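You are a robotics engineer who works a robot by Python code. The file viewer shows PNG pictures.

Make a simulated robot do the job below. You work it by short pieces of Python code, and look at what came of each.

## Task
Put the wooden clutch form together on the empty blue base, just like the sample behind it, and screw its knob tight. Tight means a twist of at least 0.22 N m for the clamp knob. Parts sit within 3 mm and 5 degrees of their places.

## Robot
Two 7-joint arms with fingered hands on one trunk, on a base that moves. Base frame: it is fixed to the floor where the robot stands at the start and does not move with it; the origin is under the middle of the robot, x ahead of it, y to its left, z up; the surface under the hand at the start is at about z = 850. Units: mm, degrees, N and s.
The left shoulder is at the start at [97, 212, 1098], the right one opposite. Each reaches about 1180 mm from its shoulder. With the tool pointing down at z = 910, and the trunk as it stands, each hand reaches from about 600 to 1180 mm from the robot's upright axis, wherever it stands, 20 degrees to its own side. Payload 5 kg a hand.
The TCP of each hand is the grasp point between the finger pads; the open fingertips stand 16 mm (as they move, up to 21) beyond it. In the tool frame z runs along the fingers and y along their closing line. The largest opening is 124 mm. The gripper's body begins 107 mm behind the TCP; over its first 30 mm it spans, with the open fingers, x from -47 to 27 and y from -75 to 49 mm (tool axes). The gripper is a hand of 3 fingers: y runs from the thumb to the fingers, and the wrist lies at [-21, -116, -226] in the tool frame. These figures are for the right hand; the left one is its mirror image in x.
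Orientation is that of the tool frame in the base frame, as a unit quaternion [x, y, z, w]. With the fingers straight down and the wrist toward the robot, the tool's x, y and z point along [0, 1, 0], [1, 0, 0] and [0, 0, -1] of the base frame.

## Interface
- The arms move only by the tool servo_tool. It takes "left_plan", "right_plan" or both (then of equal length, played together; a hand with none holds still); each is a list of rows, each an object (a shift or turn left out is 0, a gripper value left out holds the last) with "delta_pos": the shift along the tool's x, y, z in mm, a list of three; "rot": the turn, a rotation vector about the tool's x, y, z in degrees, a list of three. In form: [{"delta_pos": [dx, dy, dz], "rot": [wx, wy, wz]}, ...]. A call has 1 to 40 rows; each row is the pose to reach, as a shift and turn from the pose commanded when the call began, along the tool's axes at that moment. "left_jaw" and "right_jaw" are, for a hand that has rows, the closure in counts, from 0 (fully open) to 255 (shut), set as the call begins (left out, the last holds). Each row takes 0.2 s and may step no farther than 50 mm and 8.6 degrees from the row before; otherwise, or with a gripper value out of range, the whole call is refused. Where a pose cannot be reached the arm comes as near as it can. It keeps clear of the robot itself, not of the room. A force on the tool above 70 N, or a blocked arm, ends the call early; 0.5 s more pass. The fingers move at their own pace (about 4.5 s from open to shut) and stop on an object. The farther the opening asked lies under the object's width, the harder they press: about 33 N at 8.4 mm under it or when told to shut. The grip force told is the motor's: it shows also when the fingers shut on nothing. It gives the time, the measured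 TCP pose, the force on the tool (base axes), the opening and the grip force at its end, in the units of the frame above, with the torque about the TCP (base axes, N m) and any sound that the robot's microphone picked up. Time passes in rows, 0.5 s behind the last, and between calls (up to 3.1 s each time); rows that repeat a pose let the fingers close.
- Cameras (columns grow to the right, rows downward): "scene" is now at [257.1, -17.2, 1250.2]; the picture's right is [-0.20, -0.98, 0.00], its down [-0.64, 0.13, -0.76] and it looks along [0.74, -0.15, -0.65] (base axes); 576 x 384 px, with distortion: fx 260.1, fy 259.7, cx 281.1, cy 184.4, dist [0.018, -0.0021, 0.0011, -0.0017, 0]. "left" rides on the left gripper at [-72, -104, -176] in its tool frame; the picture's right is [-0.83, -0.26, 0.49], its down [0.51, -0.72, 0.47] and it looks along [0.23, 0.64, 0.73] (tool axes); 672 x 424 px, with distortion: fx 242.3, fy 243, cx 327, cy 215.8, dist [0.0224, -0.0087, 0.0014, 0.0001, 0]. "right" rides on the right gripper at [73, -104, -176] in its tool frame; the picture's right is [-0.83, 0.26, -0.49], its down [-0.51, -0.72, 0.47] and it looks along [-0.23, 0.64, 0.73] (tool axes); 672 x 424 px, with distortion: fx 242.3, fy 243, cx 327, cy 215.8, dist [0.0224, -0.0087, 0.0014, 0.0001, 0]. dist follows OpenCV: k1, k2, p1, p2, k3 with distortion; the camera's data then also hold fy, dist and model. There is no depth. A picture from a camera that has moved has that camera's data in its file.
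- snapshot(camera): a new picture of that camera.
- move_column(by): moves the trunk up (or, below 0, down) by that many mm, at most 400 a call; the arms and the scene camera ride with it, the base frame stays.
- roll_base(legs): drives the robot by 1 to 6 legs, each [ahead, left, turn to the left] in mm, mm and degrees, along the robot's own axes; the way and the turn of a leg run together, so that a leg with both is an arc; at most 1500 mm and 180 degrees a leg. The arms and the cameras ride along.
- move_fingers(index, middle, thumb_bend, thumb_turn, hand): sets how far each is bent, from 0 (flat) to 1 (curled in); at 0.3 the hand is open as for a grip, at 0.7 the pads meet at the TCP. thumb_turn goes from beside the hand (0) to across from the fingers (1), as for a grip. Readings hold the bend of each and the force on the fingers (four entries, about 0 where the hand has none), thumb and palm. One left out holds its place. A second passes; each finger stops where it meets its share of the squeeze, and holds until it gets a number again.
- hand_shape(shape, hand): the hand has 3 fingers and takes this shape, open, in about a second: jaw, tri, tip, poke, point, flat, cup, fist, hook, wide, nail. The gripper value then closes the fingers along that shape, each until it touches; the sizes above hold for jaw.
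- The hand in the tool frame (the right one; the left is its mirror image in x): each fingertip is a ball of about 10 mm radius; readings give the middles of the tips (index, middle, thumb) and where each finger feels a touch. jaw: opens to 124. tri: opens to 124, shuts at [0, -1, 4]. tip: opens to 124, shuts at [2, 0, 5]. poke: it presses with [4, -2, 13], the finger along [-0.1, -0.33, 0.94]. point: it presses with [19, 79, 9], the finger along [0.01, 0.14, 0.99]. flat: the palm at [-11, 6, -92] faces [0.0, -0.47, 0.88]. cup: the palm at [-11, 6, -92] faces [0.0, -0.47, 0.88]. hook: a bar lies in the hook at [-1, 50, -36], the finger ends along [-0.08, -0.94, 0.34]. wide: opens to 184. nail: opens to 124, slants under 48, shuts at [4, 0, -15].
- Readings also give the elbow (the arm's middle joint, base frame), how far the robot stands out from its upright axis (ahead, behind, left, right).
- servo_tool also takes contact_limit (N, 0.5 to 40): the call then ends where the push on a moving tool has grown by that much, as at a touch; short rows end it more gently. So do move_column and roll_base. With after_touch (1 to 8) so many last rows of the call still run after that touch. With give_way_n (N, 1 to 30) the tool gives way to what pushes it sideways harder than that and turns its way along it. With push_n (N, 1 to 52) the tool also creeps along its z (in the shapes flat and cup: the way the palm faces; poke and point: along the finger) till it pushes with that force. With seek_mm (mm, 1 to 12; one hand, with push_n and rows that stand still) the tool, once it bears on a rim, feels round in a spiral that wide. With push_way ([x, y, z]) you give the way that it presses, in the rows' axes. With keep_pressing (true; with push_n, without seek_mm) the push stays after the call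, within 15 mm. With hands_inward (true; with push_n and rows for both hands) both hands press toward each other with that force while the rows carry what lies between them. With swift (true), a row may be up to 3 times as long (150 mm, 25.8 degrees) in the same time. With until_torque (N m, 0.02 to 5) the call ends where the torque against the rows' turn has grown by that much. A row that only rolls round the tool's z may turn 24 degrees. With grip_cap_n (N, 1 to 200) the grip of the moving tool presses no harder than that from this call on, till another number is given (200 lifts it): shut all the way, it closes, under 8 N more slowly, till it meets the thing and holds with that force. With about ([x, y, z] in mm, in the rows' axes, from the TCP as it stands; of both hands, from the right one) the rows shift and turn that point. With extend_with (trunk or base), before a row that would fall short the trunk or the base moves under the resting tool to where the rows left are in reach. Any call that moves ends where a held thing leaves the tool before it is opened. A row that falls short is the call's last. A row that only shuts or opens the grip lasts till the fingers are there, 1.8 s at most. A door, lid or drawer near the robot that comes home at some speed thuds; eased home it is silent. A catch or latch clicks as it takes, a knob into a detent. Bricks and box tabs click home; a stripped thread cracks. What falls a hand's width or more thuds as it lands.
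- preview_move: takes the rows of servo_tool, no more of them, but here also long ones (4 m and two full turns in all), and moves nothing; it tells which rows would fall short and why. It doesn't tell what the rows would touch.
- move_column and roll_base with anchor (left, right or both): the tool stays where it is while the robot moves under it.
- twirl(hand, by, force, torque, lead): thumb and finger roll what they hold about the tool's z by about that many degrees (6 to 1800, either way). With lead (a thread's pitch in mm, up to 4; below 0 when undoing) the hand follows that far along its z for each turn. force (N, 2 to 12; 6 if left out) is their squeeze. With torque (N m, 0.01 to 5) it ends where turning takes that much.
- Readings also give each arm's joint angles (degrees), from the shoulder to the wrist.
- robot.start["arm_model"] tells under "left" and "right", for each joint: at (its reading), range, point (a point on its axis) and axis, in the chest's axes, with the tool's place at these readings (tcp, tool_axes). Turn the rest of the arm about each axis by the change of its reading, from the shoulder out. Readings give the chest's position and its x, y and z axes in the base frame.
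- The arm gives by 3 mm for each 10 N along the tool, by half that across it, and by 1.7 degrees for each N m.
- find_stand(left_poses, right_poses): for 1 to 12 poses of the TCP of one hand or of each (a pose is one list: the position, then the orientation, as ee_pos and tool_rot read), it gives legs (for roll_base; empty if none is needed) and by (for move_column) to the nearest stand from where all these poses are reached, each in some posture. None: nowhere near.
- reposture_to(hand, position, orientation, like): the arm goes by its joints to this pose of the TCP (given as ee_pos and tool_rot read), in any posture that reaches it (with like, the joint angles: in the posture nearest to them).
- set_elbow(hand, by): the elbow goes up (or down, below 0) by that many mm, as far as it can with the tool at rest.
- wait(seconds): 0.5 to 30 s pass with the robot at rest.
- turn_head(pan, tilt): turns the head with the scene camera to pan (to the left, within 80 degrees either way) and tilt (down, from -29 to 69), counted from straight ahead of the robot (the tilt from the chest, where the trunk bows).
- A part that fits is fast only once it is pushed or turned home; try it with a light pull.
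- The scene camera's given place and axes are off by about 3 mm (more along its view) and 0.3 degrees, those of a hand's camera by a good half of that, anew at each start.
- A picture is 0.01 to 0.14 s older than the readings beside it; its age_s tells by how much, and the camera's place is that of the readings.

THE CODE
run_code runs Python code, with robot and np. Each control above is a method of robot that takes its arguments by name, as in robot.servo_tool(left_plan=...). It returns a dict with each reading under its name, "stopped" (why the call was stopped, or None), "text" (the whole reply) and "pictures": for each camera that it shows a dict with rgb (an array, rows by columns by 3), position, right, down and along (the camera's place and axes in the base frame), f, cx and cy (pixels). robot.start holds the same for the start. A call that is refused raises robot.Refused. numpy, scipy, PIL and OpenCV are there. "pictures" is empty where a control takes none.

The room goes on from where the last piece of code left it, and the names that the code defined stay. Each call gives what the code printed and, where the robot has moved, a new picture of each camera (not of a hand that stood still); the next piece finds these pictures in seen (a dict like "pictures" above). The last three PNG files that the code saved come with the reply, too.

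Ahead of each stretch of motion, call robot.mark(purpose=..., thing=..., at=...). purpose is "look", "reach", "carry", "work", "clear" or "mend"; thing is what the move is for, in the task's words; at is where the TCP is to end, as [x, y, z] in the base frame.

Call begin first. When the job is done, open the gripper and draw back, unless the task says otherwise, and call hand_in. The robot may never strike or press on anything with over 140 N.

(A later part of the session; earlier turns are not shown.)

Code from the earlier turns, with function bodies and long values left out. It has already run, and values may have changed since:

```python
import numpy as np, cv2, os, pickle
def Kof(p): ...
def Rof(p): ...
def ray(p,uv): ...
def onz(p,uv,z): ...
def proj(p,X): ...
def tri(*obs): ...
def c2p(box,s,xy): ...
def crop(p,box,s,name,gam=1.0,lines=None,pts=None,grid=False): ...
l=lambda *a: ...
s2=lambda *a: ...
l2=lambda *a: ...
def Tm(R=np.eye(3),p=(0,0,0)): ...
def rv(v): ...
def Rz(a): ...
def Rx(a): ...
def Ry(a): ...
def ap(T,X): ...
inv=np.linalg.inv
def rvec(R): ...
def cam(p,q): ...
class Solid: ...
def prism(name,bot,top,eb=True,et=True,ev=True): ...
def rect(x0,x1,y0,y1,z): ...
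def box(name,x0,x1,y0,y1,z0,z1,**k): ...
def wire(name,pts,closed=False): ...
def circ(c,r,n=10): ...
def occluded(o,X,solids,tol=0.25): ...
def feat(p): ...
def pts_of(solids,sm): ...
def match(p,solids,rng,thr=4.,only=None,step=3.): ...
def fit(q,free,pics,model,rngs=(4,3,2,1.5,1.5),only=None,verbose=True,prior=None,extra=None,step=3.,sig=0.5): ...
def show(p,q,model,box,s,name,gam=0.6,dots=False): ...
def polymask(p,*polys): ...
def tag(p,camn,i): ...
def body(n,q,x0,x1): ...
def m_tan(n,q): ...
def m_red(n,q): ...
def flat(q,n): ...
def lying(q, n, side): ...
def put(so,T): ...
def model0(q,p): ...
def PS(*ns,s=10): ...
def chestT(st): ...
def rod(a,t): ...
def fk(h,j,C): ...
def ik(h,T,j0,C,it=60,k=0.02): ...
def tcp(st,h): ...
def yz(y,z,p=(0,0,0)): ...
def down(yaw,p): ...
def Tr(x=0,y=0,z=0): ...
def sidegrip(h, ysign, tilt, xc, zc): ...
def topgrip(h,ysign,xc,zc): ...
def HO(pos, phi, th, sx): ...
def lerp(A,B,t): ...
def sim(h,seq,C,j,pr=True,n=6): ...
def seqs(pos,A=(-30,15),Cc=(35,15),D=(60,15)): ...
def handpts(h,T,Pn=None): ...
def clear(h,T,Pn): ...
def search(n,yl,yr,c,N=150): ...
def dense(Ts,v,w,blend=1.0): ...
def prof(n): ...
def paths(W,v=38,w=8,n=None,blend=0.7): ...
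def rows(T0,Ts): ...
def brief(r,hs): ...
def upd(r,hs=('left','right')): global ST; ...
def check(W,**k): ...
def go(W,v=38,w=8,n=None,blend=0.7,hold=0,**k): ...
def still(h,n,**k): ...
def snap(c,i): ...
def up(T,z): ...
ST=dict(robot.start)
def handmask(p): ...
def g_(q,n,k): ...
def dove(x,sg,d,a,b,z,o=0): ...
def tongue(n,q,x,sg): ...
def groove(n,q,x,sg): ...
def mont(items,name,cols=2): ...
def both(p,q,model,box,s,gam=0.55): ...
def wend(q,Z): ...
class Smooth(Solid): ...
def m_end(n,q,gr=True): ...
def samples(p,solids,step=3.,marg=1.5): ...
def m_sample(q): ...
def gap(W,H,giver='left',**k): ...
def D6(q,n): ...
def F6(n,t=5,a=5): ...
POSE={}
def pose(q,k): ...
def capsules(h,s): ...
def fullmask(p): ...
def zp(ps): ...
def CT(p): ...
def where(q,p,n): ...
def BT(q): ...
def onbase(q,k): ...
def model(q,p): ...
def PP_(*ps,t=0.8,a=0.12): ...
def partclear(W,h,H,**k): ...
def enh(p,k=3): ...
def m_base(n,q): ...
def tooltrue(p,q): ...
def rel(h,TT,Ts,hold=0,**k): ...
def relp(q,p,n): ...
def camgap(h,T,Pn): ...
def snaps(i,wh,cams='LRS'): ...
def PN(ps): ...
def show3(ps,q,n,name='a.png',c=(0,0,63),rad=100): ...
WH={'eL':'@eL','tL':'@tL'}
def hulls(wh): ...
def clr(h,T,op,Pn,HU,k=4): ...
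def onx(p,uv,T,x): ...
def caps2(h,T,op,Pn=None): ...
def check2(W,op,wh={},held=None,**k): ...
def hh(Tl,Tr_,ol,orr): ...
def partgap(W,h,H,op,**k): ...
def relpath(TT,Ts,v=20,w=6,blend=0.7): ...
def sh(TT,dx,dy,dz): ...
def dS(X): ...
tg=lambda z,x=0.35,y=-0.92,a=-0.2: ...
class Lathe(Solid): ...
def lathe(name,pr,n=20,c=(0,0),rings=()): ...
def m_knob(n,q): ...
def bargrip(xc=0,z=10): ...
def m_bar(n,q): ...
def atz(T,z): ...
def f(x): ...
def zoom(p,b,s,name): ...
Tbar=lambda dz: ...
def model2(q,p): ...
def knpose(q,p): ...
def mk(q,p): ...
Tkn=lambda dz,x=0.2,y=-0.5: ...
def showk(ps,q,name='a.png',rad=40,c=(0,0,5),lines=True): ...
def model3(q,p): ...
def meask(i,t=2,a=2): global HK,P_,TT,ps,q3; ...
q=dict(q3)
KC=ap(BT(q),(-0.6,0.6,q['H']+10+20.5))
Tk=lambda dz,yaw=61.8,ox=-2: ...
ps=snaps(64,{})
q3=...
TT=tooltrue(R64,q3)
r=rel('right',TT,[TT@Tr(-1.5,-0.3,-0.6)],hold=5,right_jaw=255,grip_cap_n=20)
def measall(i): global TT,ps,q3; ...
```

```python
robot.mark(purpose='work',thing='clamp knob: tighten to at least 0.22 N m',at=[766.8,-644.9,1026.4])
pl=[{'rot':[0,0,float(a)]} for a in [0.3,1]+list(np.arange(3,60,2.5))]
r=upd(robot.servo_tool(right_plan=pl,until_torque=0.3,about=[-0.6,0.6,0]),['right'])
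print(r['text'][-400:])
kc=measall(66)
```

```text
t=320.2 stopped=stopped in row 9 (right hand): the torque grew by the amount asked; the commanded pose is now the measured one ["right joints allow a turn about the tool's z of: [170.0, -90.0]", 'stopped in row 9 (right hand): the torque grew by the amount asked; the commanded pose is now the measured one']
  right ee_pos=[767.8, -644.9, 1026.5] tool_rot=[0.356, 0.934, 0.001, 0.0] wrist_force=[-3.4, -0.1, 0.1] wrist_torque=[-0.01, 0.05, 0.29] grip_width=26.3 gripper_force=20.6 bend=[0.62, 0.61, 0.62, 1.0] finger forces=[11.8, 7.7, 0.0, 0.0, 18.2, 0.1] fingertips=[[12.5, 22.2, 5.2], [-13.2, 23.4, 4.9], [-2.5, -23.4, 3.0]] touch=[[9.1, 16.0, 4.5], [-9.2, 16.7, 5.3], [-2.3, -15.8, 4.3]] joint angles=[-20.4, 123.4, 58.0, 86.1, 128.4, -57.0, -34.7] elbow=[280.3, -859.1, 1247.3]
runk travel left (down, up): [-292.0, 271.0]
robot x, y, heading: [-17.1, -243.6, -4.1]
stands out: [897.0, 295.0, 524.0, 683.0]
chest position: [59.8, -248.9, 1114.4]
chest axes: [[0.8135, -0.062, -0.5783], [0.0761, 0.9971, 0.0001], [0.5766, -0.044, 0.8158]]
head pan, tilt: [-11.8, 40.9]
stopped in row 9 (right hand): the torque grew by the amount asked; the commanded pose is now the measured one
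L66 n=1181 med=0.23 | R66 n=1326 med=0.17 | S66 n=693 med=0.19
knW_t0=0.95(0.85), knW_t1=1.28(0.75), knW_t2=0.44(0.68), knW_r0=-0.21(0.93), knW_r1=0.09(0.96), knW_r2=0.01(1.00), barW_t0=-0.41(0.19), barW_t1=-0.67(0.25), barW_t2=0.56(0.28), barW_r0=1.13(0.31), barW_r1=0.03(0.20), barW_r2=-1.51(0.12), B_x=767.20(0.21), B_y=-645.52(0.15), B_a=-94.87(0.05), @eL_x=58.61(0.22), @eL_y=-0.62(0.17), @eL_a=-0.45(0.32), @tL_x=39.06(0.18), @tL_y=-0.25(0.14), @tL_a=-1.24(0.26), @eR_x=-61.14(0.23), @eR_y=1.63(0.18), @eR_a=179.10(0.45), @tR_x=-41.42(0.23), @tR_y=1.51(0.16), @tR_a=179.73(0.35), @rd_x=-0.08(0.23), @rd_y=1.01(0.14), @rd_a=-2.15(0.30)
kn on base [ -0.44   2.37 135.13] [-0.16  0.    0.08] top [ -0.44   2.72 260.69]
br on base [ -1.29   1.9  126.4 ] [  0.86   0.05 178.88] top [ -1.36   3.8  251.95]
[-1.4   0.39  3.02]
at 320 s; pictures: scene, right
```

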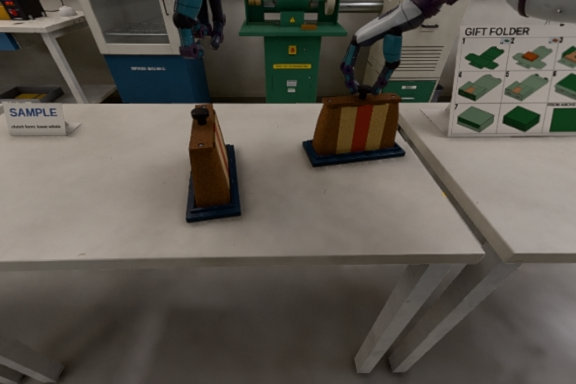

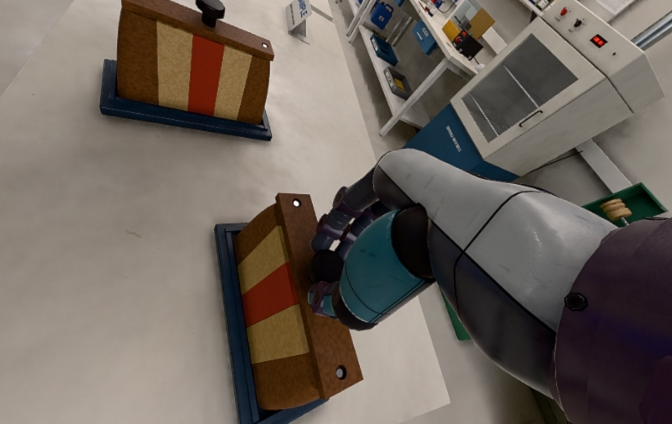

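```python
o=[]
for i in range(6):
    s=robot.snapshot(camera='right');o.append(s.get('right_wrist_torque'))
print(o)
if o[0] is None:
    s=robot.preview_move(right_plan=[{}]);print(s.get('right_wrist_torque'))
show3(ps,q3,'br',c=(0,0,-40),rad=150)
```

```text
[None, None, None, None, None, None]
None
at 320 s; pictures: scene, a.png
```

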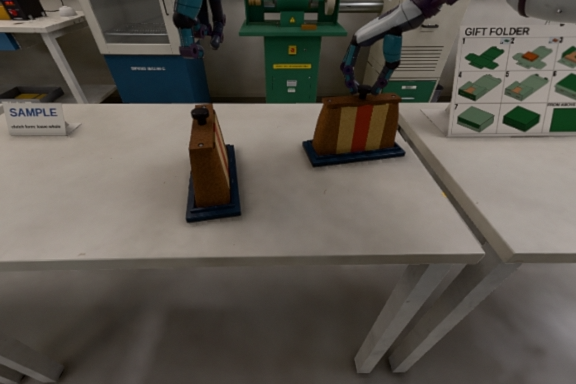

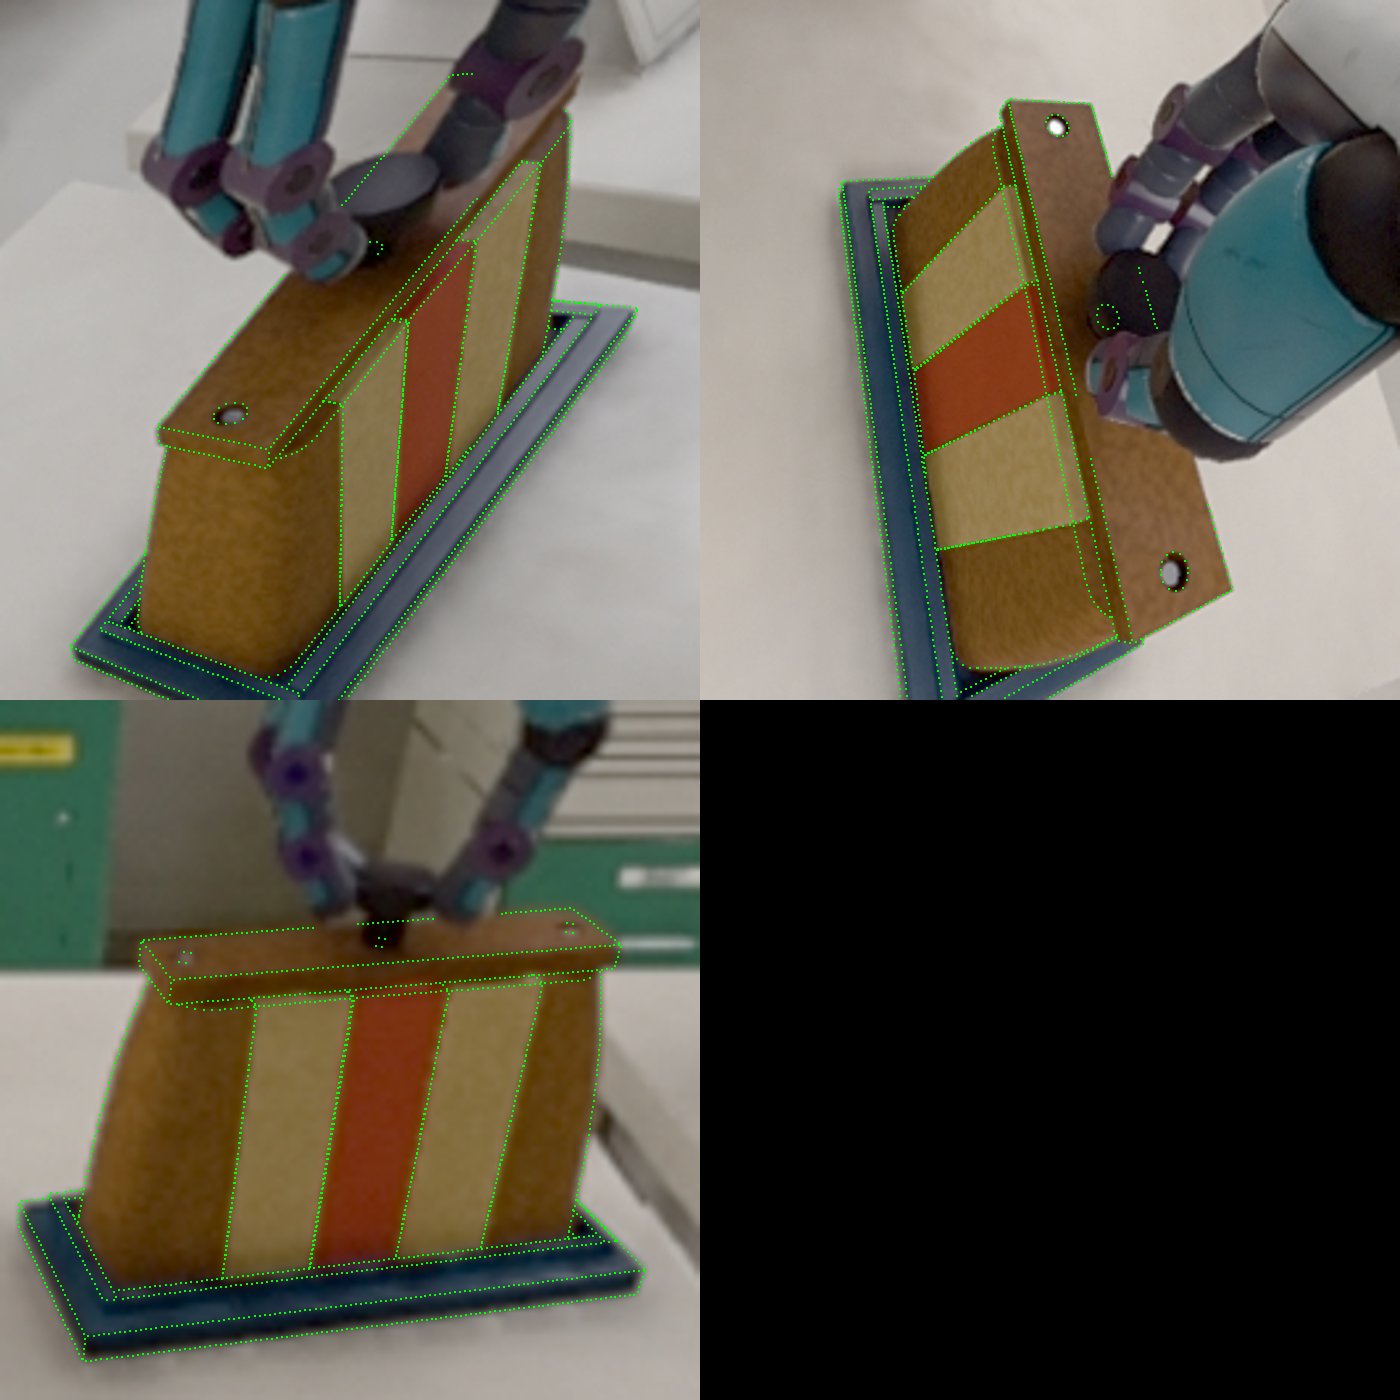

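```python
Ts=[sh(TT,0.3*t,-1.8*t,0)@Tm(Rz(2*t)) for t in (0.33,0.66,1)]
r=rel('right',TT,Ts,until_torque=0.08)
print(r['text'][-200:])
kc=measall(67)
```

```text
t=321.0 stopped=None ["right joints allow a turn about the tool's z of: [160.0, -100.0]"]
  right ee_pos=[768.6, -644.2, 1026.4] tool_rot=[0.369, 0.929, 0.0, -0.002] wrist_force=[-1.5, 0.4, -0.4] wrist_torque=[0.0, 0.03, 0.33] grip_width=26.0 gripper_force=19.8 bend=[0.62, 0.62, 0.62, 1.0] finger forces=[12.5, 7.5, 0.0, 0.0, 17.5, 0.0] fingertips=[[12.5, 22.2, 5.2], [-13.2, 23.4, 4.9], [-1.2, -23.4, 3.6]] touch=[[9.6, 16.2, 5.4], [-9.0, 17.3, 5.0], [-1.2, -15.7, 3.8]] joint angles=[-19.8, 123.2, 57.3, 86.9, 127.4, -56.2, -32.5] elbow=[278.4, -865.1, 1251.1]
tands out: [897.0, 295.0, 524.0, 685.0]
chest position: [59.9, -248.9, 1114.4]
chest axes: [[0.8134, -0.0619, -0.5784], [0.076, 0.9971, 0.0001], [0.5767, -0.044, 0.8158]]
head pan, tilt: [-11.8, 40.9]
L67 n=1177 med=0.20 | R67 n=1354 med=0.17 | S67 n=691 med=0.18
knW_t0=0.91(0.53), knW_t1=-0.15(0.60), knW_t2=0.05(0.46), knW_r0=0.05(0.90), knW_r1=0.11(0.97), knW_r2=0.00(1.00), barW_t0=-0.29(0.19), barW_t1=0.53(0.25), barW_t2=0.20(0.27), barW_r0=0.61(0.31), barW_r1=-0.03(0.19), barW_r2=-1.52(0.12), B_x=766.93(0.21), B_y=-645.38(0.15), B_a=-94.91(0.05), @eL_x=58.61(0.21), @eL_y=-0.96(0.16), @eL_a=-0.33(0.32), @tL_x=39.07(0.17), @tL_y=-0.65(0.12), @tL_a=-1.21(0.24), @eR_x=-61.21(0.22), @eR_y=1.34(0.16), @eR_a=178.95(0.41), @tR_x=-41.40(0.21), @tR_y=1.30(0.13), @tR_a=179.51(0.29), @rd_x=-0.01(0.21), @rd_y=0.68(0.12), @rd_a=-2.21(0.27)
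kn on base [ -0.37   1.22 134.74] [0.11 0.02 0.11] top [ -0.32   0.98 260.31]
br on base [ -1.29   0.97 126.03] [  0.35  -0.02 178.91] top [ -1.23   1.74 251.59]
[-1.13  0.25  3.11]
at 321 s; pictures: scene
```

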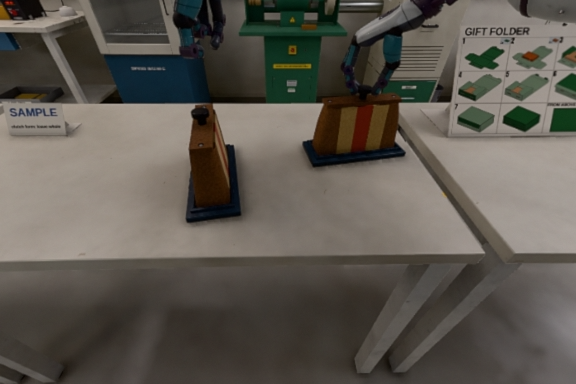

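```python
TL=tcp(ST,'left');TR=tcp(ST,'right')
W={'right':[up(TR,45),down(15,(640,-690,1120))],'left':[down(-15,(730,-120,1130))]}
if check2(W,{'left':80,'right':70}):
    robot.mark(purpose='clear',thing='clamp knob and clutch form',at=[640.0,-690.0,1120.0])
    PR=[TR]*4+paths({'right':W['right']},n=11)['right'];PL=paths({'left':W['left']},n=15)['left']
    r=upd(robot.servo_tool(left_plan=rows(TL,PL),right_plan=rows(TR,PR),left_jaw=40,right_jaw=40))
    kc=measall(68)
    show3(ps,q3,'br',c=(0,0,-40),rad=150)
```

```text
rows 7 ['every row is in reach']
  right margin 24 camgap 58 [  3. 108.  52. 108. 102. -66.  14.] [(('br', 'fing'), 24), (('eR', 'fing'), 35), (('eL', 'thumb'), 35), (('tR', 'fing'), 35), (('tL', 'thumb'), 35), (('rd', 'fing'), 35)]
  left margin 28 camgap 73 [138.  52. -73. 110.  79. -87.  47.] [(('Sk', 'fing'), 66), (('Sb', 'fing'), 98), (('Sr', 'fing'), 108), (('St', 'fing'), 108), (('Se', 'fing'), 108), (('Se', 'thumb'), 108)]
t=324.9 stopped=None ["left joints allow a turn about the tool's z of: [180.0, -130.0]", "right joints allow a turn about the tool's z of: [170.0, -170.0]"]
  left ee_pos=[731.4, -121.3, 1129.4] tool_rot=[0.794, 0.608, 0.0, 0.002] wrist_force=[0.4, -0.3, -0.1] wrist_torque=[-0.03, -0.05, 0.01] grip_width=103.6 gripper_force=0.0 bend=[0.36, 0.93, 0.36, 0.98] finger forces=[0.1, 0.0, 0.0, 0.0, 0.0, 0.0] fingertips=[[0.5, 60.4, 5.3], [11.8, -3.8, -57.5], [-0.5, -63.0, 4.3]] joint angles=[141.7, 52.6, -78.5, 109.8, 80.6, -84.1, 47.2] elbow=[425.0, 295.2, 1200.7]
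  right ee_pos=[636.1, -689.0, 1119.5] tool_rot=[0.615, 0.788, 0.004, 0.001] wrist_force=[0.2, 0.5, -0.7] wrist_torque=[0.01, -0.01, 0.02] grip_width=104.5 gripper_force=0.0 bend=[0.37, 0.36, 0.37, 0.98] finger forces=[0.0, 0.0, 0.1, 0.1, 0.0, 0.0] fingertips=[[12.6, 60.1, 4.9], [-13.0, 62.1, 4.2], [-1.0, -62.7, 3.4]] joint angles=[7.9, 109.1, 46.4, 108.7, 102.7, -64.3, 15.3] elbow=[132.6, -912.4, 1249.6]
L68 n=1101 med=0.17 | R68 n=1202 med=0.15 | S68 n=712 med=0.19
knW_t0=0.35(0.52), knW_t1=-0.27(0.79), knW_t2=0.16(0.62), knW_r0=-0.06(0.91), knW_r1=0.03(0.94), knW_r2=-0.01(1.00), barW_t0=-0.07(0.26), barW_t1=0.57(0.39), barW_t2=-0.06(0.37), barW_r0=-0.13(0.33), barW_r1=0.23(0.23), barW_r2=-1.14(0.22), B_x=767.61(0.23), B_y=-645.57(0.19), B_a=-94.86(0.07), @eL_x=59.22(0.39), @eL_y=-0.58(0.55), @eL_a=-0.59(0.63), @tL_x=39.23(0.40), @tL_y=-0.58(0.48), @tL_a=-1.36(0.71), @eR_x=-61.31(0.29), @eR_y=0.62(0.17), @eR_a=179.34(0.56), @tR_x=-41.24(0.23), @tR_y=0.57(0.15), @tR_a=179.44(0.23), @rd_x=-1.30(0.27), @rd_y=0.41(0.26), @rd_a=-0.43(0.51)
kn on base [ -1.06   0.41 134.85] [-0.   -0.06  0.04] top [ -1.19   0.41 260.41]
br on base [ -1.63   0.24 125.76] [ -0.39   0.23 179.24] top [ -2.16  -0.62 251.33]
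[ 12.   138.07  96.76]
at 325 s; pictures: scene, right, left, a.png
```

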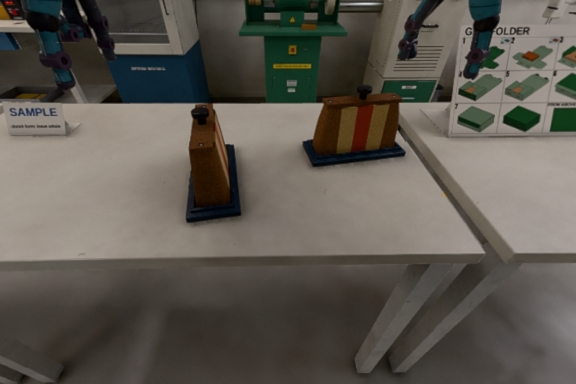

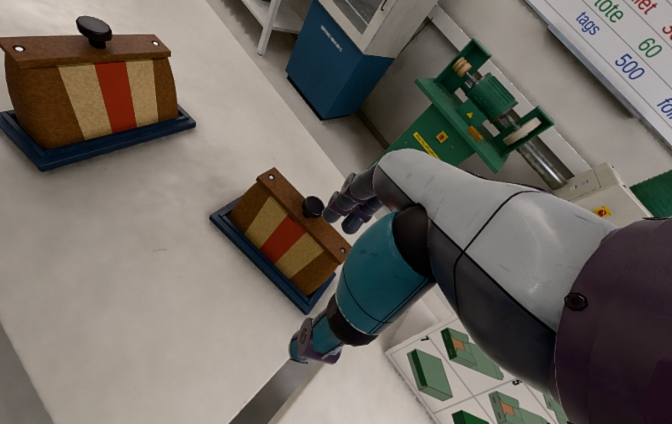

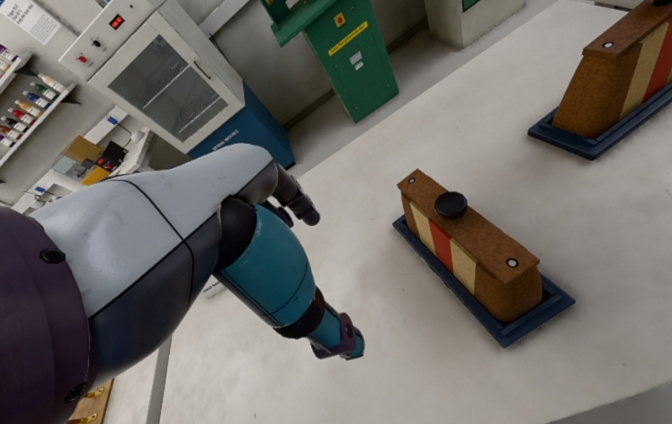

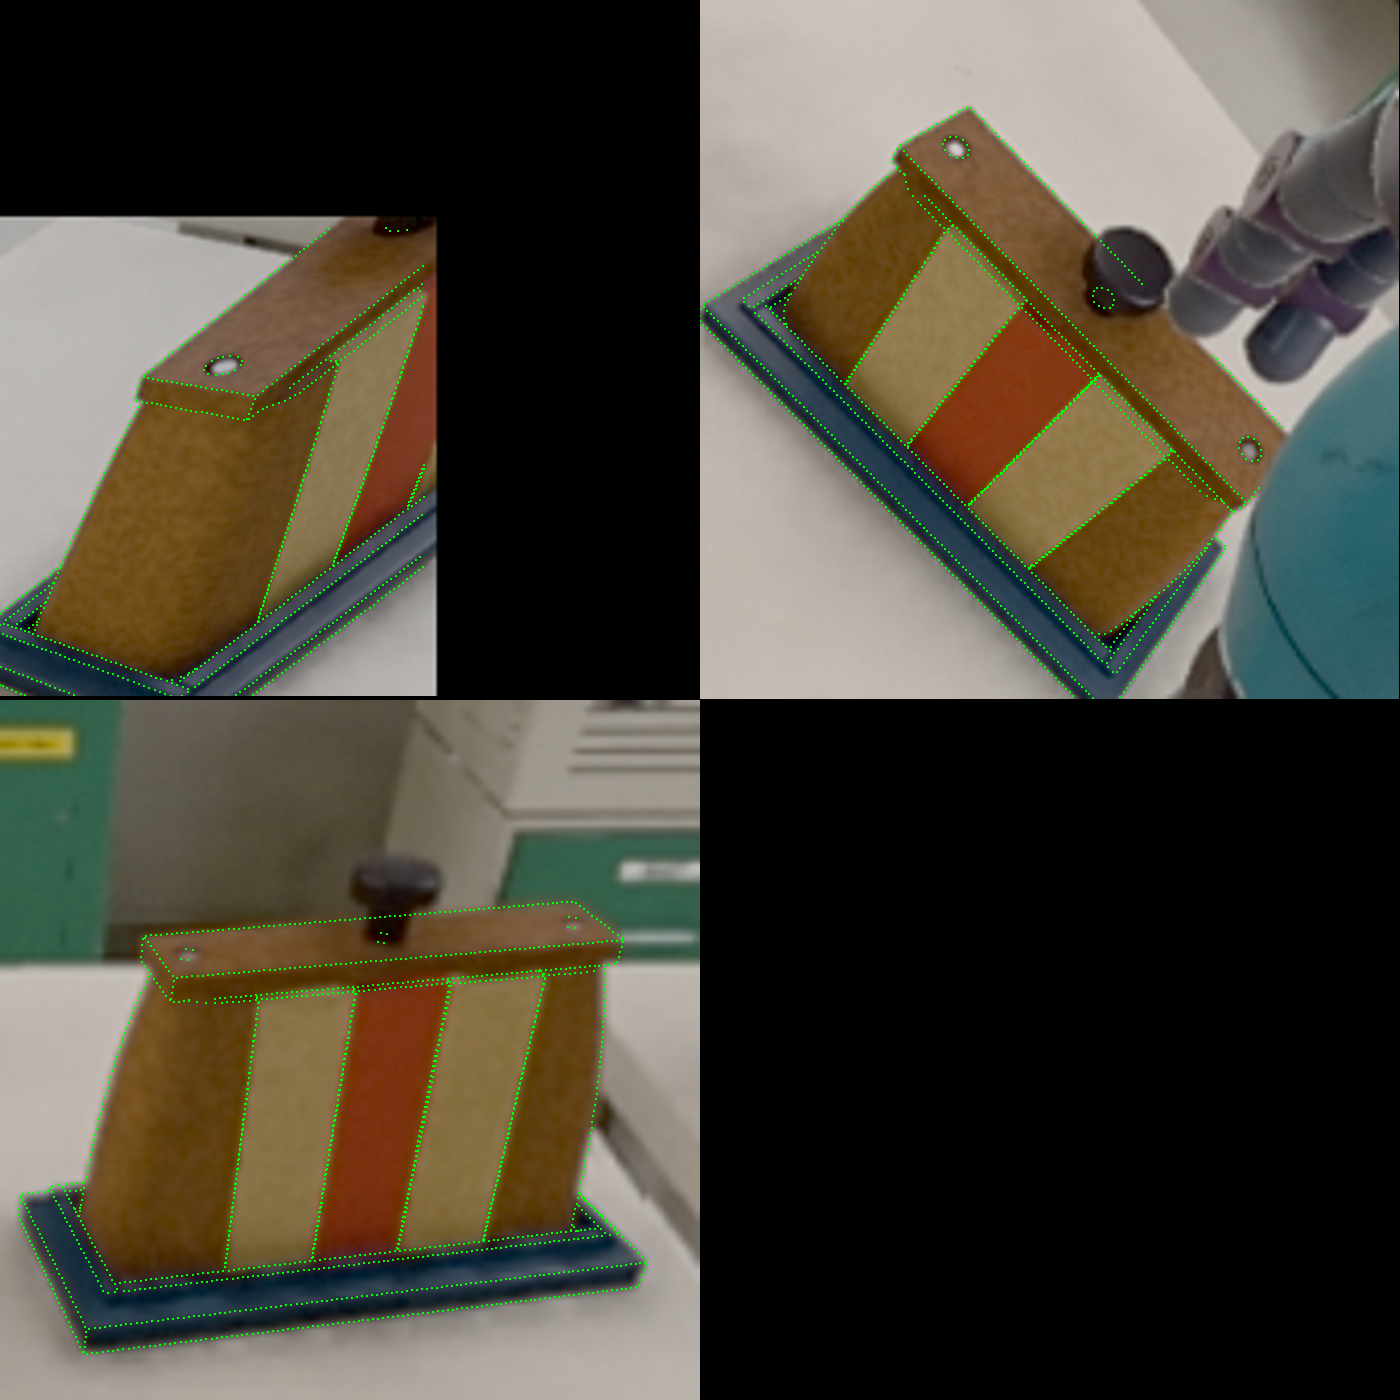

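Request:
hand_in()

```text
Handed in.
```

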